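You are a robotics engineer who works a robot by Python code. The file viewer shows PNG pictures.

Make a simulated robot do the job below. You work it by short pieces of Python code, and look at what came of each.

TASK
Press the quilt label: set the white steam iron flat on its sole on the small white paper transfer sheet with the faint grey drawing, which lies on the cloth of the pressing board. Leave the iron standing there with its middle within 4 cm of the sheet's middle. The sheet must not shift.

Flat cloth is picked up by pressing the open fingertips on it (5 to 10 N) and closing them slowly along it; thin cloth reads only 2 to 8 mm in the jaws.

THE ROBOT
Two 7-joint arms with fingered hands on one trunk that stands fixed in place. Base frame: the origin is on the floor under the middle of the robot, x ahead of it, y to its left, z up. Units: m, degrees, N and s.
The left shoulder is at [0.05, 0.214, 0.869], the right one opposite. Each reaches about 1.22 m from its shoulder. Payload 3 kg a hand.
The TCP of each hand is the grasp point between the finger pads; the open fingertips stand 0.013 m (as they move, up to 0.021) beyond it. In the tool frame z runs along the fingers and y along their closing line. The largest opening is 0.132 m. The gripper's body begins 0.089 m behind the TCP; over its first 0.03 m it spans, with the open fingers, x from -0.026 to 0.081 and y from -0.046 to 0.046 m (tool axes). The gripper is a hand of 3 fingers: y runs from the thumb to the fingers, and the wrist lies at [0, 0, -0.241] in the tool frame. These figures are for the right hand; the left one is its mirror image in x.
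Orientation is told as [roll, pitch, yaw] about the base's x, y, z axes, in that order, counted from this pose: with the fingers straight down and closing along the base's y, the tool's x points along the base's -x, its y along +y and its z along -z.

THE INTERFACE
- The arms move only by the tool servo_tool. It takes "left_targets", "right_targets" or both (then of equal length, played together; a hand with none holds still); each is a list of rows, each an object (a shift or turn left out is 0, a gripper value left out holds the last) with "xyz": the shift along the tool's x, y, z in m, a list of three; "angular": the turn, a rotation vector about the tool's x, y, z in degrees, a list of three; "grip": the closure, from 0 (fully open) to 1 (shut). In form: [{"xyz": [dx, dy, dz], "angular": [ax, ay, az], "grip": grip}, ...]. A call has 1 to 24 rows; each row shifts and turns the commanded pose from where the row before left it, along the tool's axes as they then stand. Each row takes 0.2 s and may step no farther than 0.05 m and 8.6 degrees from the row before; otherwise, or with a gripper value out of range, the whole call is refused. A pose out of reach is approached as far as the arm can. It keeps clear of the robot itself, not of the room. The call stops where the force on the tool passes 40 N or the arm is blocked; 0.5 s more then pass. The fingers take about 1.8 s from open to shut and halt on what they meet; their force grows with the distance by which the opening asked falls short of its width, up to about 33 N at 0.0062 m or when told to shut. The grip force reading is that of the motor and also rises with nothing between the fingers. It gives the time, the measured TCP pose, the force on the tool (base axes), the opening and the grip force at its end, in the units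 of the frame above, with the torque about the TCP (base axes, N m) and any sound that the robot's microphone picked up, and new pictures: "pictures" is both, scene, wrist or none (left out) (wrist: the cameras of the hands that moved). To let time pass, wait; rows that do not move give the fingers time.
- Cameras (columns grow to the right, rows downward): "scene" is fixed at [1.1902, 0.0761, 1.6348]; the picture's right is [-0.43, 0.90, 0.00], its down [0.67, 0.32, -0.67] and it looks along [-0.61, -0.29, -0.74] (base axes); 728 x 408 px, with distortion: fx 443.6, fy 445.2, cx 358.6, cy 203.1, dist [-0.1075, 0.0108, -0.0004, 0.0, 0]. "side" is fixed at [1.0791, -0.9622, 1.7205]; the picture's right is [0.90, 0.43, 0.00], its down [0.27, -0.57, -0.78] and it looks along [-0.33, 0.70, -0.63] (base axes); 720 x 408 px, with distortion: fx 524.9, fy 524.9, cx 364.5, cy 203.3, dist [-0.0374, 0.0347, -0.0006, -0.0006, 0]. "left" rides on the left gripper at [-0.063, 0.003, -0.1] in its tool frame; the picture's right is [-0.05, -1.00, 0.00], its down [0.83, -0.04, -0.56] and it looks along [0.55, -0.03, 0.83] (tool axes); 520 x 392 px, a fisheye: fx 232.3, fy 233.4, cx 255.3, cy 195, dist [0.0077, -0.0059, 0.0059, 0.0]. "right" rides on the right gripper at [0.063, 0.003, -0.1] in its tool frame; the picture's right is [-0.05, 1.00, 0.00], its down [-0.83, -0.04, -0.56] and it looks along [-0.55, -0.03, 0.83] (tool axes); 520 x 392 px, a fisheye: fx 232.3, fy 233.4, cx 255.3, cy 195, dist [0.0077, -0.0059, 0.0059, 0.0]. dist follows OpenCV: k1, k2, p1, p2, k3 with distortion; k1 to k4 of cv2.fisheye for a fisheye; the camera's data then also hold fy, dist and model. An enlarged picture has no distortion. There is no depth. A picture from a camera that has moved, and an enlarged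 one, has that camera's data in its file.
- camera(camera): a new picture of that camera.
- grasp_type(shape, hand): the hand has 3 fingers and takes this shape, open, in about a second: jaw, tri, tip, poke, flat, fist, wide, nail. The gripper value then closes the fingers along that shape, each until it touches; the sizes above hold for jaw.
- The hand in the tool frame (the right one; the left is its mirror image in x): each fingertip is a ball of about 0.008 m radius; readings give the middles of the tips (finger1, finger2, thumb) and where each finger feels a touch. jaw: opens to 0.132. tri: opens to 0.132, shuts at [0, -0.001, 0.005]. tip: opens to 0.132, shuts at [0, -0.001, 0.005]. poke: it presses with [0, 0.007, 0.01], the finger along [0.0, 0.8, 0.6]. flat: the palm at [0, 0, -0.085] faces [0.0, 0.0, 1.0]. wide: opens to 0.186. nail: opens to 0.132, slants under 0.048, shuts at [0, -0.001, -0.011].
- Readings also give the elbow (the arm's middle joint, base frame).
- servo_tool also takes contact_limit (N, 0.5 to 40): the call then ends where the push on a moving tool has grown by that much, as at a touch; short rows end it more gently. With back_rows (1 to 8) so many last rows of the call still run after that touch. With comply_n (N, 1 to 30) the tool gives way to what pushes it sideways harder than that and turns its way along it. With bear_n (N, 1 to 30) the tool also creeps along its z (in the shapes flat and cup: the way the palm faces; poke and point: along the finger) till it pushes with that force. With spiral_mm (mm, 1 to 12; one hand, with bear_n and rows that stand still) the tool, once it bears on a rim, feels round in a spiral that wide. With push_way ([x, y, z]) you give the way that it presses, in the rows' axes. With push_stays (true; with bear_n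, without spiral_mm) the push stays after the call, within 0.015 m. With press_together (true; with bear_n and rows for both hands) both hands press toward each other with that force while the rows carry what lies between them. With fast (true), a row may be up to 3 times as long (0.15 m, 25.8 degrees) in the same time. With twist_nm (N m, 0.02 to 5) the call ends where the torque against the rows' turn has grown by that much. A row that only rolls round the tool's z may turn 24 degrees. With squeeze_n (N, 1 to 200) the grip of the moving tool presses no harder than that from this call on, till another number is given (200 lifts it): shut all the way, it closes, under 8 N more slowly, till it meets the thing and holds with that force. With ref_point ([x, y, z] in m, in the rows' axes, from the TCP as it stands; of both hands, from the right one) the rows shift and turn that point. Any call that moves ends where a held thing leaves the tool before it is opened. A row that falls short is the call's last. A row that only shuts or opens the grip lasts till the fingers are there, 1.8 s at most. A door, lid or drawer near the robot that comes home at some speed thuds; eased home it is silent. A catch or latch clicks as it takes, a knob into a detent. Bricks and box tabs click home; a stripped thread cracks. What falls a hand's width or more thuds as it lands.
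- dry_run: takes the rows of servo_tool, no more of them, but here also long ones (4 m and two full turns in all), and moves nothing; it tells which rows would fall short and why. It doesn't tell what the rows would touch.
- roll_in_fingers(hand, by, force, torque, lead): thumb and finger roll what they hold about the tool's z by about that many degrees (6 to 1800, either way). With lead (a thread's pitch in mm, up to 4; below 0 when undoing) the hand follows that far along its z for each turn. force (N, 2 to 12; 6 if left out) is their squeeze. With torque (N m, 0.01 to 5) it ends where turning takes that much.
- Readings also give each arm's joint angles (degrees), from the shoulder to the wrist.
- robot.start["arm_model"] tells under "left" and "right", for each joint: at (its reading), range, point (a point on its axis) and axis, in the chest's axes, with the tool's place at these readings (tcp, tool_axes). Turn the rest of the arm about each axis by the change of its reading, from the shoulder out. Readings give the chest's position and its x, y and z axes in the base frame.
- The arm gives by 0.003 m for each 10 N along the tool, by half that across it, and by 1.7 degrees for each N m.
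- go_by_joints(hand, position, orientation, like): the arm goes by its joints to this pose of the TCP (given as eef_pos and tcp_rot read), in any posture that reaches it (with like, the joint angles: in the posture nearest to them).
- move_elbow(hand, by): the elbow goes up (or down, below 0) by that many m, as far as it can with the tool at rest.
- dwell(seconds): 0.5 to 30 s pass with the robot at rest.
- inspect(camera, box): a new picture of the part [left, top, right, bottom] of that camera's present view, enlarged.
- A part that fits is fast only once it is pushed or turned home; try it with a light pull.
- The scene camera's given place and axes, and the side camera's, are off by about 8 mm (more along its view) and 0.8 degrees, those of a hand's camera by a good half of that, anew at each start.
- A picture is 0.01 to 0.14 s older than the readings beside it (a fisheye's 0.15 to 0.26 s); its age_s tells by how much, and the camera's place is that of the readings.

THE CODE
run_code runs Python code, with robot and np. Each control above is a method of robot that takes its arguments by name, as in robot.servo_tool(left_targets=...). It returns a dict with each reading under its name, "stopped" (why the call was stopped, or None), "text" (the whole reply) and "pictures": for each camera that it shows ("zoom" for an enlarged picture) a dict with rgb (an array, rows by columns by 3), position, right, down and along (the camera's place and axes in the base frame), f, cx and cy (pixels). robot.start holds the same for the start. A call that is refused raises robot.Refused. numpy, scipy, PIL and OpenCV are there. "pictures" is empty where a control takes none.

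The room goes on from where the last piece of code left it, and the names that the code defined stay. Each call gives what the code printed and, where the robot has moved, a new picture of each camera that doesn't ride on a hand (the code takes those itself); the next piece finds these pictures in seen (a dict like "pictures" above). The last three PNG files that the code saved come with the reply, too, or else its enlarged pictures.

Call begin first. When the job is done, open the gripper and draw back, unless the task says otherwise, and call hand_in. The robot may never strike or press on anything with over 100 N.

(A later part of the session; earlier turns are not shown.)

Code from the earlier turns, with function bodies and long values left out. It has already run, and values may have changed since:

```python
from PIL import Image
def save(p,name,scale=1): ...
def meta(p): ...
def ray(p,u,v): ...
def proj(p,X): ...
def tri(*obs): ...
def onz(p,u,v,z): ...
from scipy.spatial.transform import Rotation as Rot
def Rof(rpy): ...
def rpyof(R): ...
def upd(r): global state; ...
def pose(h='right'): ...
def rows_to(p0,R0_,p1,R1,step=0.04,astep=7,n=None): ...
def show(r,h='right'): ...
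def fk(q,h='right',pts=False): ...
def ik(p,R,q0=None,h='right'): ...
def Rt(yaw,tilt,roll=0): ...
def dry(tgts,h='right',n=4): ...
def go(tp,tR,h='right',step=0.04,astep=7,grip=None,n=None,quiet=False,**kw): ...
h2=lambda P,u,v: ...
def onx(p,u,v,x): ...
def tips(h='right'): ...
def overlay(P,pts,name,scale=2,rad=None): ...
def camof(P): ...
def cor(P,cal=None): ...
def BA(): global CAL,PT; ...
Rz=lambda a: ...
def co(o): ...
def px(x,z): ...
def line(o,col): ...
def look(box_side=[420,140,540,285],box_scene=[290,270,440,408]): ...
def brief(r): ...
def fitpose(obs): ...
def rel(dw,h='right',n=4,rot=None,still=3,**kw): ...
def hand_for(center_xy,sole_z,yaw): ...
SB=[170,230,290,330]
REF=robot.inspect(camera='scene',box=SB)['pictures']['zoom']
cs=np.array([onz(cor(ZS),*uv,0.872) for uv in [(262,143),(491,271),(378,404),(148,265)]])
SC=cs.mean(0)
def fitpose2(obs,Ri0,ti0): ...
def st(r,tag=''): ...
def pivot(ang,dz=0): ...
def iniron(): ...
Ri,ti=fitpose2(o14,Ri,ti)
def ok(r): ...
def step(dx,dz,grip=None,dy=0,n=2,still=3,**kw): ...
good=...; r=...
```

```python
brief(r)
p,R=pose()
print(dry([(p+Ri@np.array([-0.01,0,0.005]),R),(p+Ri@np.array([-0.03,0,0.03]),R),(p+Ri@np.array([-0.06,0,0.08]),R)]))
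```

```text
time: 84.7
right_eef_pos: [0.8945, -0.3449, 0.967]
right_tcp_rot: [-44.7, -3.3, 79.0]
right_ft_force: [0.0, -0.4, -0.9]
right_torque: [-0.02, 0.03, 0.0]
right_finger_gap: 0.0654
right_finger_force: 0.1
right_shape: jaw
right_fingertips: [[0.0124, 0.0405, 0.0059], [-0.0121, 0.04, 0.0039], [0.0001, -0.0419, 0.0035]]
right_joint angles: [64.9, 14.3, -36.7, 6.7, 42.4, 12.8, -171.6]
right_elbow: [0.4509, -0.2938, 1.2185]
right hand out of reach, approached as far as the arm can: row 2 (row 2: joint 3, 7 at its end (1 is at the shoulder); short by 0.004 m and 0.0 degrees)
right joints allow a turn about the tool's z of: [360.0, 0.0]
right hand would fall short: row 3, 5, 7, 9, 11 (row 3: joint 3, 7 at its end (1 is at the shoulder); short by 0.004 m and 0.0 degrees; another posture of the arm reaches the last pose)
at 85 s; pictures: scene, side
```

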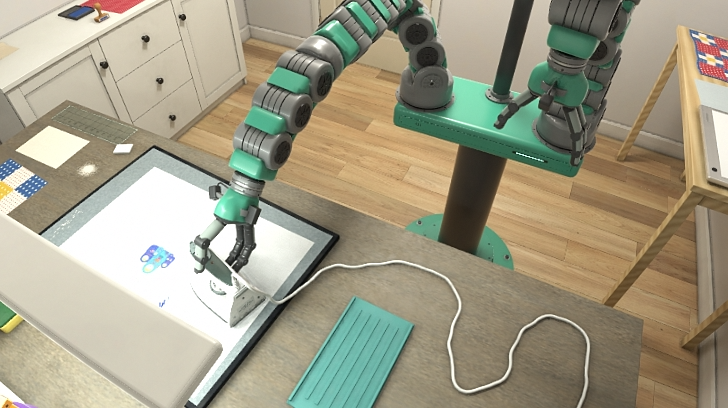

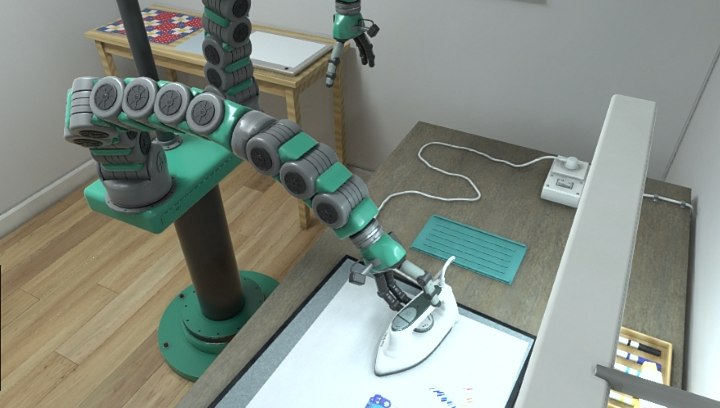

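```python
p,R=pose()
Rtz=lambda a:Rot.from_euler('z',a,degrees=True).as_matrix()
path=[(p+Ri@np.array([-0.006,0,0.004]),R@Rtz(5)),(p+Ri@np.array([-0.022,0,0.02]),R@Rtz(13)),(p+Ri@np.array([-0.05,0,0.06]),R@Rtz(25))]
t=dry(path); print(t)
if t.startswith('every'):
    for tp,tR in path:
        r=go(tp,tR,step=0.004,astep=2,quiet=True,contact_limit=2.5); st(r); iniron(); print(r.get('right_touch'),r['right_joint angles'])
        if r['stopped'] or r.get('right_touch') or 'out of reach' in r['text']: print('halt'); break
A15,E15,F15=look(box_side=[360,260,480,385],box_scene=[170,220,290,330])
```

```text
every row is in reach
 None pos [0.8887, -0.3432, 0.9704] rot [-44.2, -6.8, 75.5] F [-0.1, -0.5, -0.8] T [0.03, -0.02, 0.03] gap 0.0654 gf 0.0
  TCP in iron [ 0.929  -0.0322  0.9666] [-44.3  -6.4  91.1] tips [[0.9043, -0.0414, 0.9329], [0.9028, -0.0173, 0.9374], [0.9615, -0.0347, 0.9931]]
None [63.8, 13.2, -36.6, 7.6, 48.2, 12.6, -170.4]
 None pos [0.8733, -0.3412, 0.9852] rot [-43.4, -12.6, 69.4] F [-0.7, 0.3, 1.4] T [-0.01, 0.01, 0.04] gap 0.0654 gf 0.0
  TCP in iron [ 0.9136 -0.0343  0.9814] [-43.5 -12.2  85. ] tips [[0.8879, -0.0375, 0.9473], [0.889, -0.0139, 0.9542], [0.9458, -0.0428, 1.0071]]
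None [62.1, 10.6, -36.7, 9.7, 61.8, 12.4, -171.3]
 None pos [0.8464, -0.3298, 1.028] rot [-41.1, -20.3, 60.5] F [0.3, -0.1, 0.4] T [0.0, 0.02, 0.0] gap 0.0654 gf 0.1
  TCP in iron [ 0.8846 -0.0303  1.0241] [-41.3 -19.9  76.2] tips [[0.8585, -0.0249, 0.9906], [0.863, -0.003, 1.0006], [0.9153, -0.0467, 1.0476]]
None [55.7, 7.4, -34.8, 13.4, 76.1, 13.5, -172.4]
at 91 s; pictures: scene, side, c1.png, c2.png, c3.png
```

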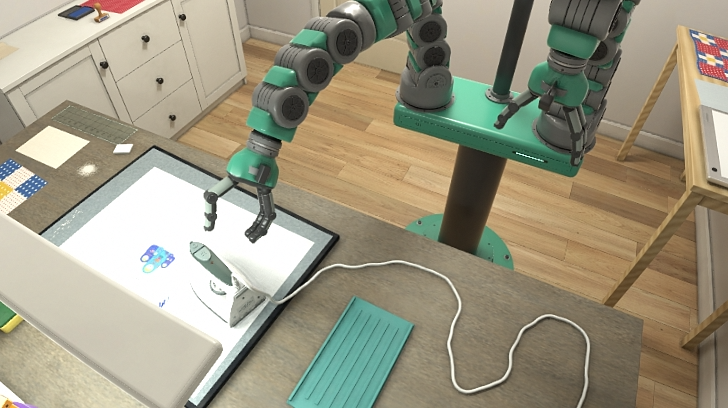

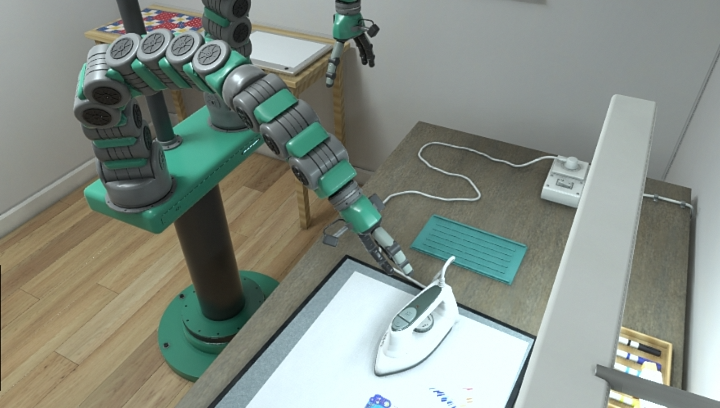

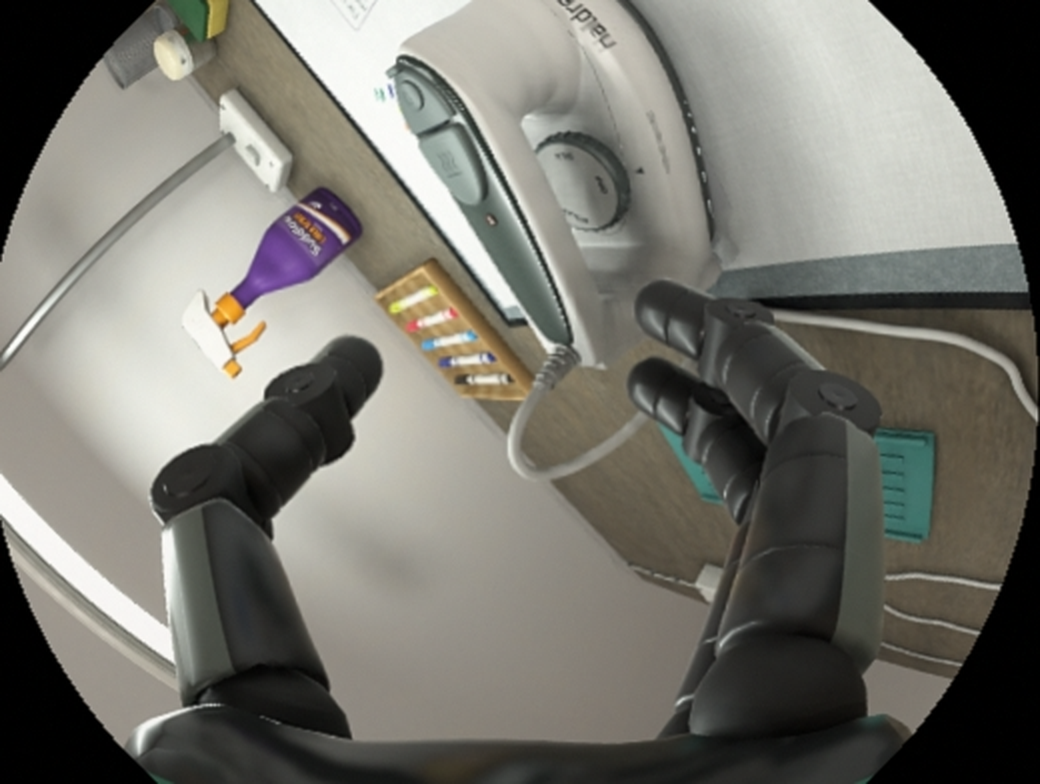

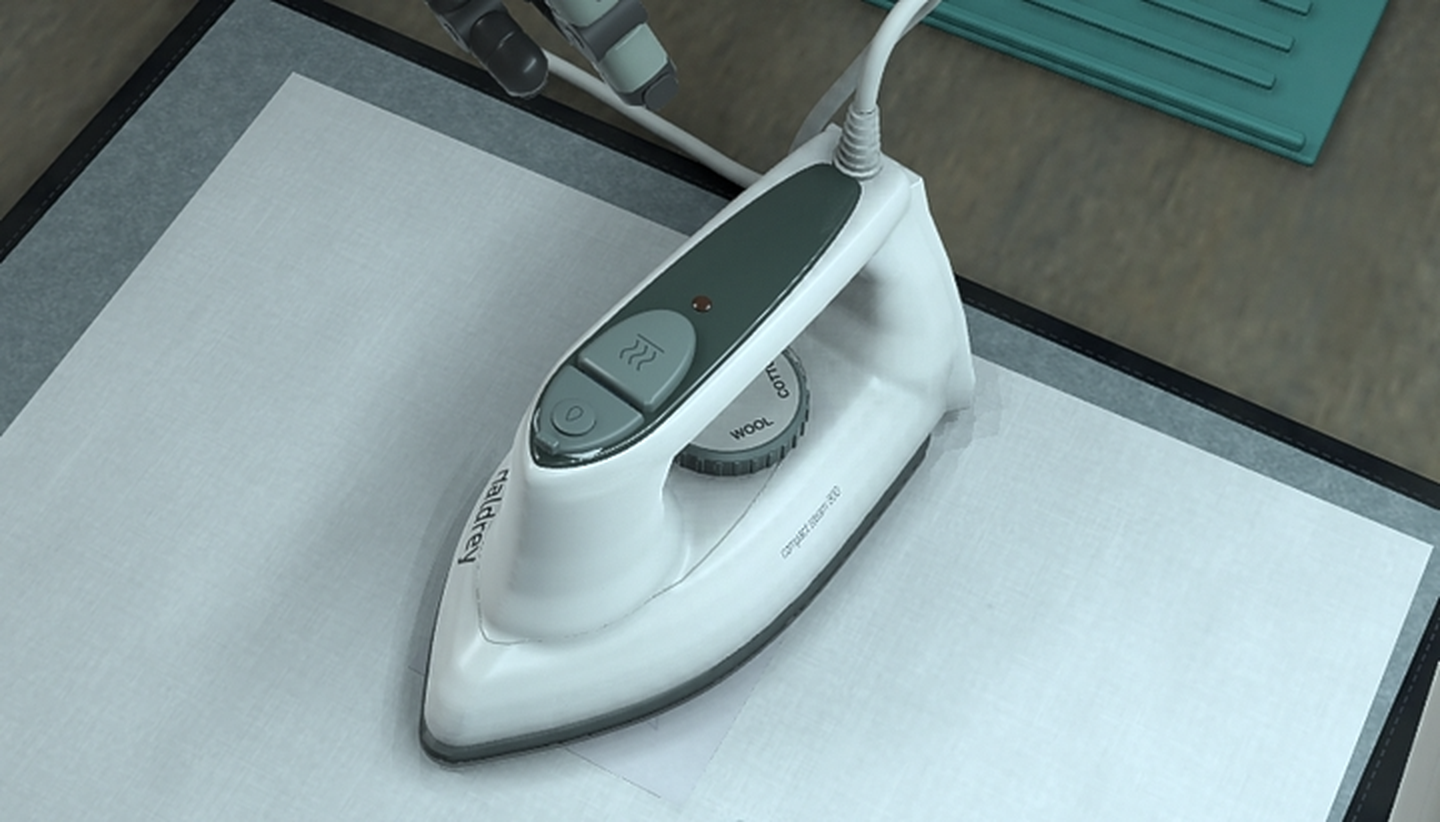

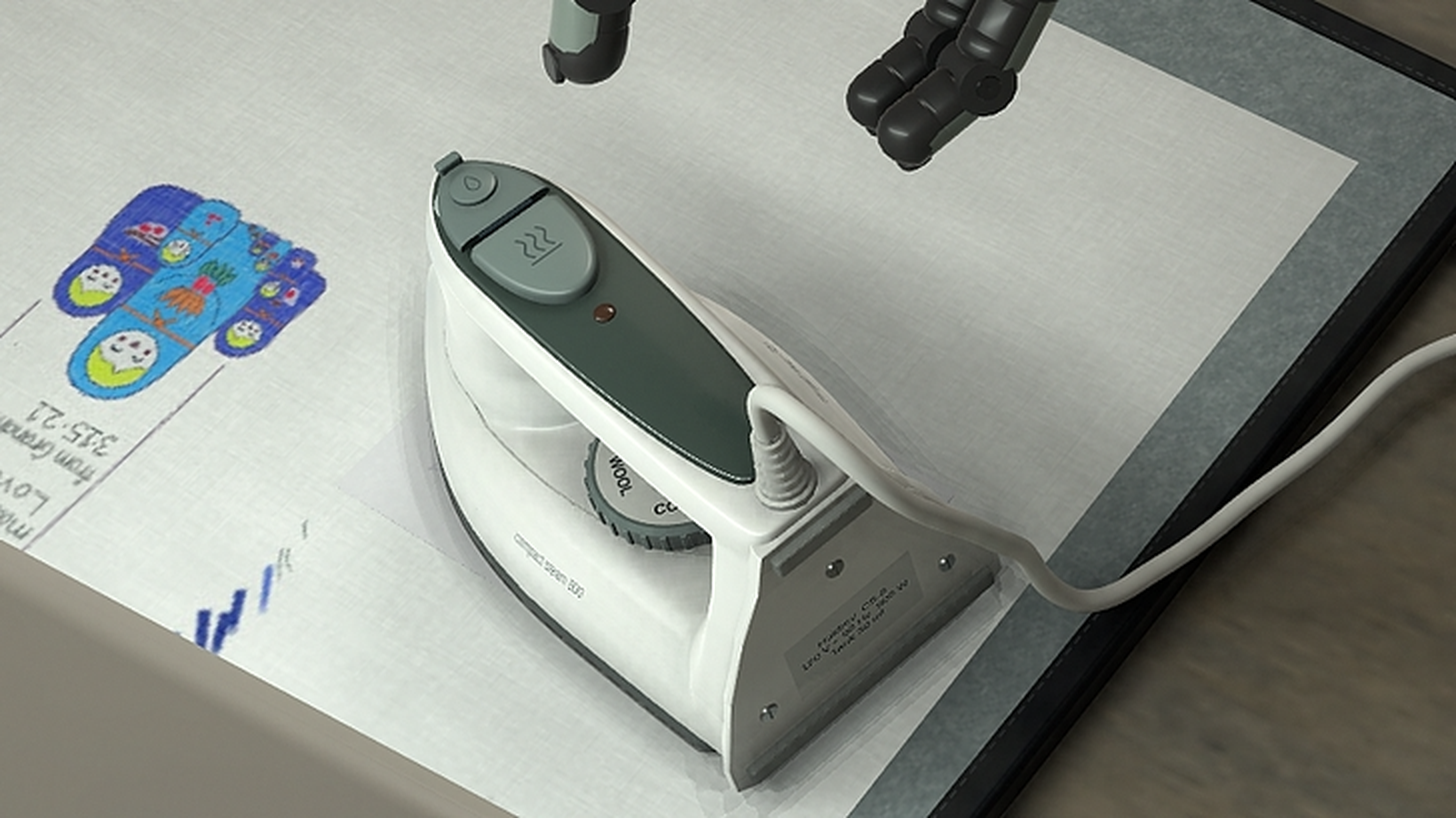

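```python
p,R=pose()
path=[(np.array([0.78,-0.33,1.08]),Rt(30,35)),(np.array([0.70,-0.34,1.08]),Rt(0,30))]
t=dry(path); print(t)
if t.startswith('every'):
    for tp,tR in path:
        r=go(tp,tR,step=0.02,astep=5,quiet=True); st(r); print(r['right_joint angles'])
        if r['stopped']: break
    r=upd(robot.servo_tool(right_targets=[{'grip':0.0}],squeeze_n=200)); st(r)
r=upd(robot.dwell(seconds=3))
A=robot.camera(camera='right')['pictures']['right']
c=proj(cor(A),[0.891,-0.367,0.92]); print(c)
B=robot.inspect(camera='right',box=[int(c[0]-80),int(c[1]-65),int(c[0]+80),int(c[1]+65)])['pictures']['zoom']; save(B,'c1.png',2)
NOW=robot.inspect(camera='scene',box=SB)['pictures']['zoom']
def en(P): return np.clip((P['rgb'].astype(float)-np.median(P['rgb']))*3+150,0,255).astype(np.uint8)
Image.fromarray(np.vstack([en(REF),en(NOW)])).resize((1092,1227)).save('c2.png')
E=robot.inspect(camera='side',box=[360,260,480,400])['pictures']['zoom']; overlay(cor(E),list(cs)+[SC],'c3.png')
mid=Ri@np.array([0.938,-0.056,0.867])+ti; print('iron middle',mid,'sheet',SC,'dist',np.linalg.norm(mid[:2]-SC[:2]))
```

```text
every row is in reach
 None pos [0.7804, -0.3303, 1.0816] rot [-19.4, -29.9, 35.0] F [0.6, -0.1, 0.2] T [0.0, -0.01, -0.02] gap 0.0655 gf 0.0
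[49.4, 6.4, -26.7, 15.2, 66.7, 19.4, -151.4]
 None pos [0.6996, -0.3406, 1.0794] rot [0.3, -29.8, 0.3] F [0.5, 0.4, 0.3] T [-0.03, 0.02, 0.02] gap 0.0655 gf 0.1
[45.8, 3.6, -25.1, 19.4, 68.4, 21.3, -131.5]
 None pos [0.6999, -0.3403, 1.0798] rot [0.1, -29.7, 0.3] F [-0.24, -0.07, 0.14] T [-0.01, -0.01, -0.01] gap 0.1319 gf 0.1
[240.77436213 154.72531579]
iron middle [ 0.89104742 -0.36776287  0.87063271] sheet [ 0.893775 -0.37125   0.872   ] dist 0.0044271641341515795
at 98 s; pictures: scene, side, c1.png, c2.png, c3.png
```

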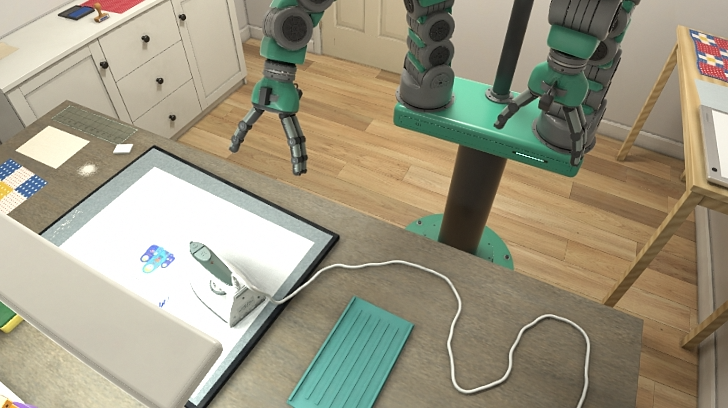

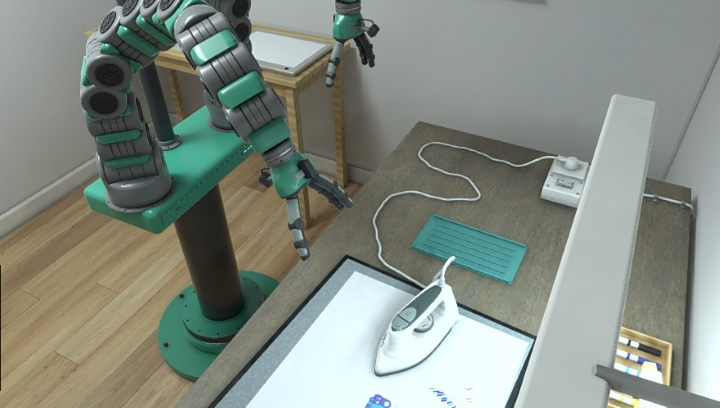

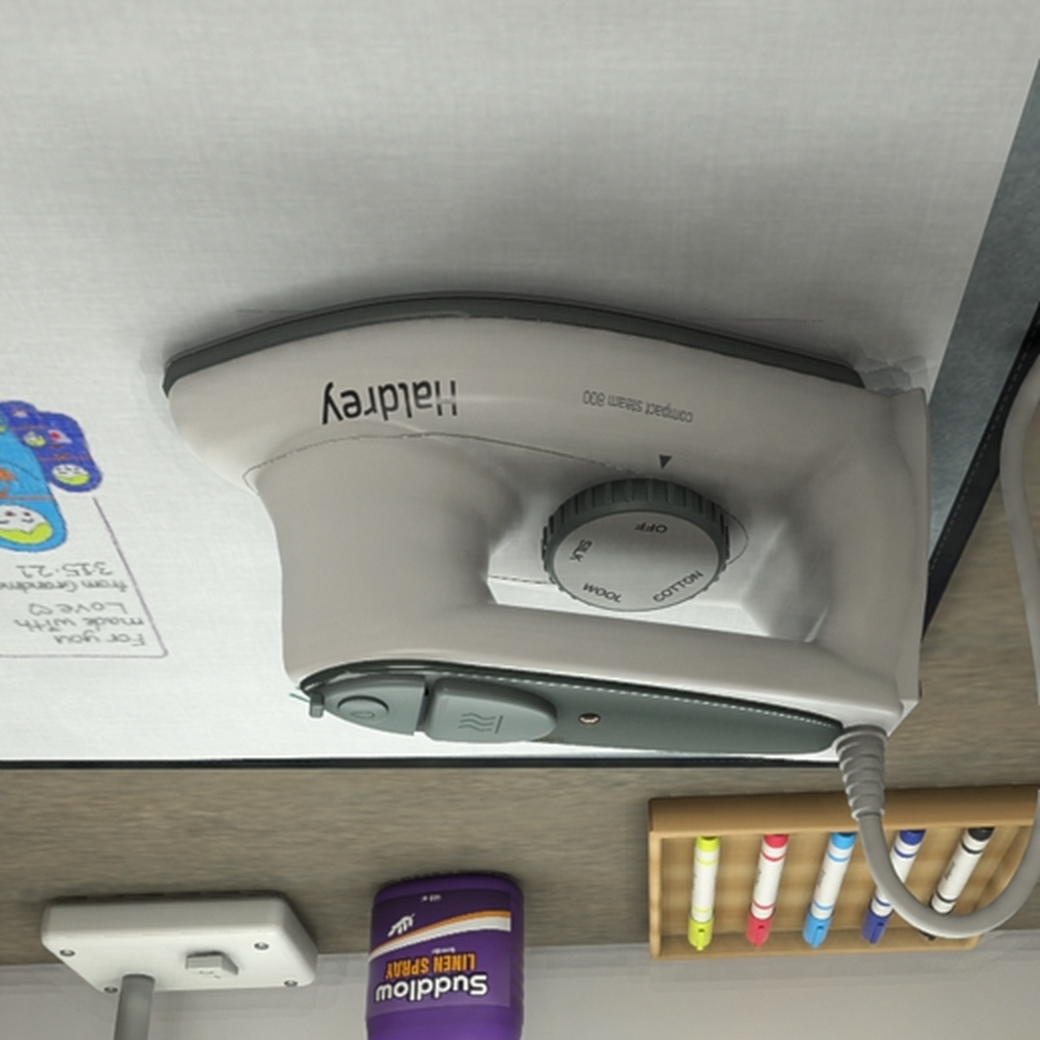

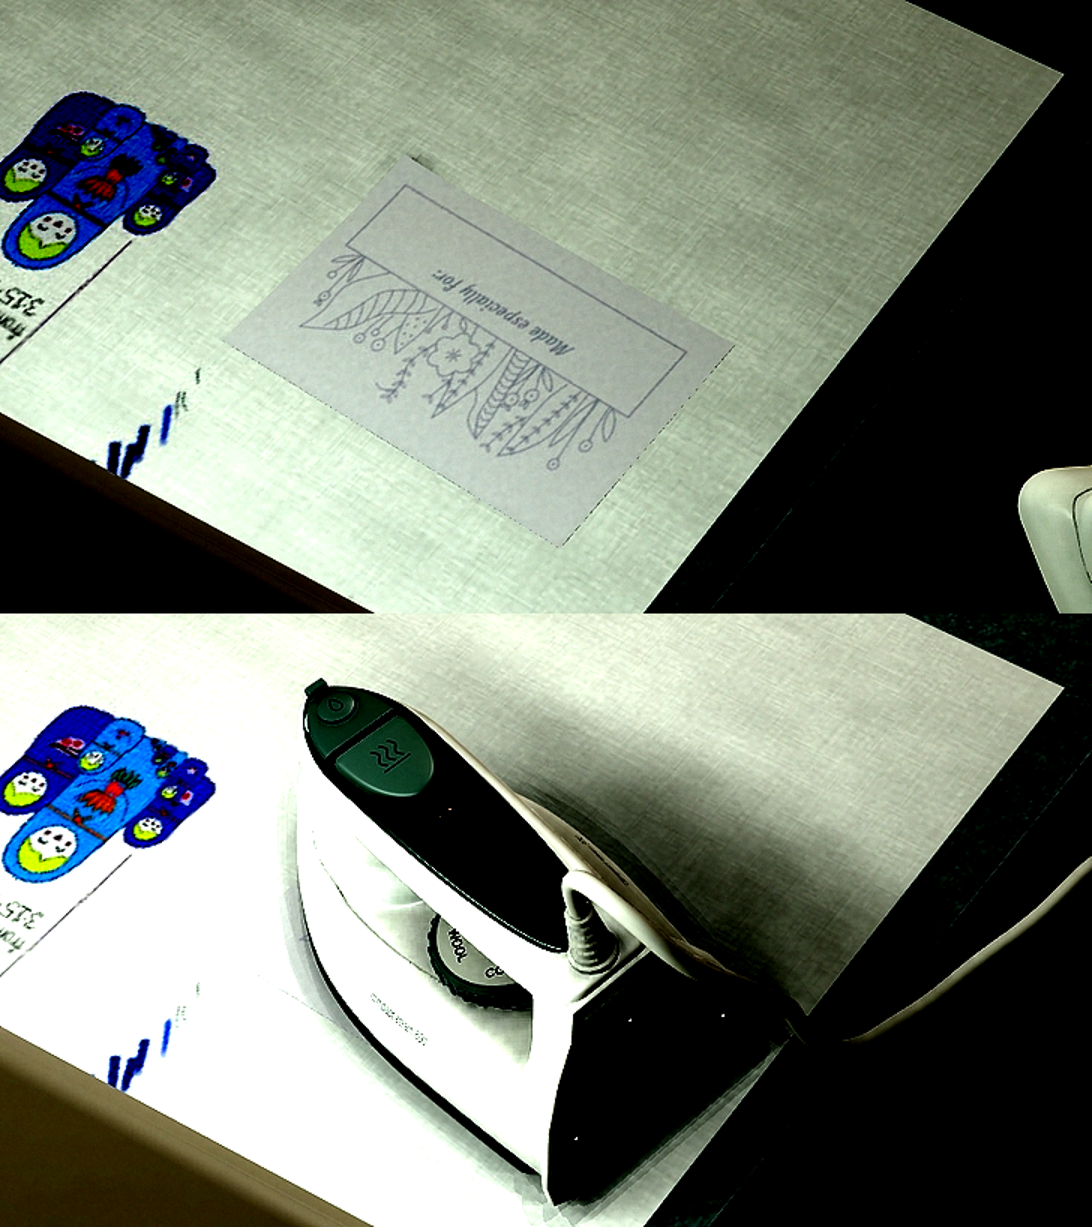

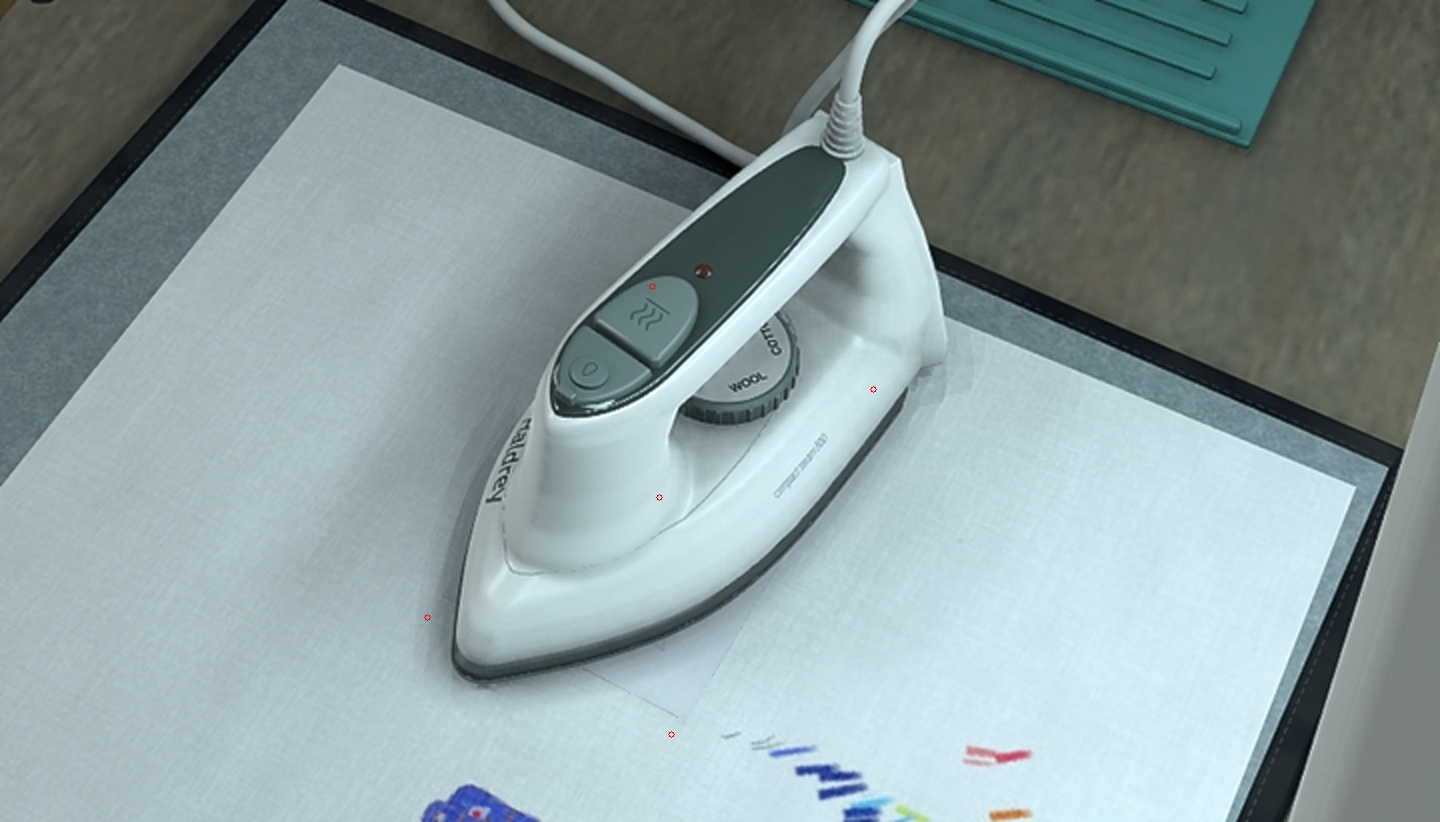

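Request:
hand_in()

```text
Handed in.
```

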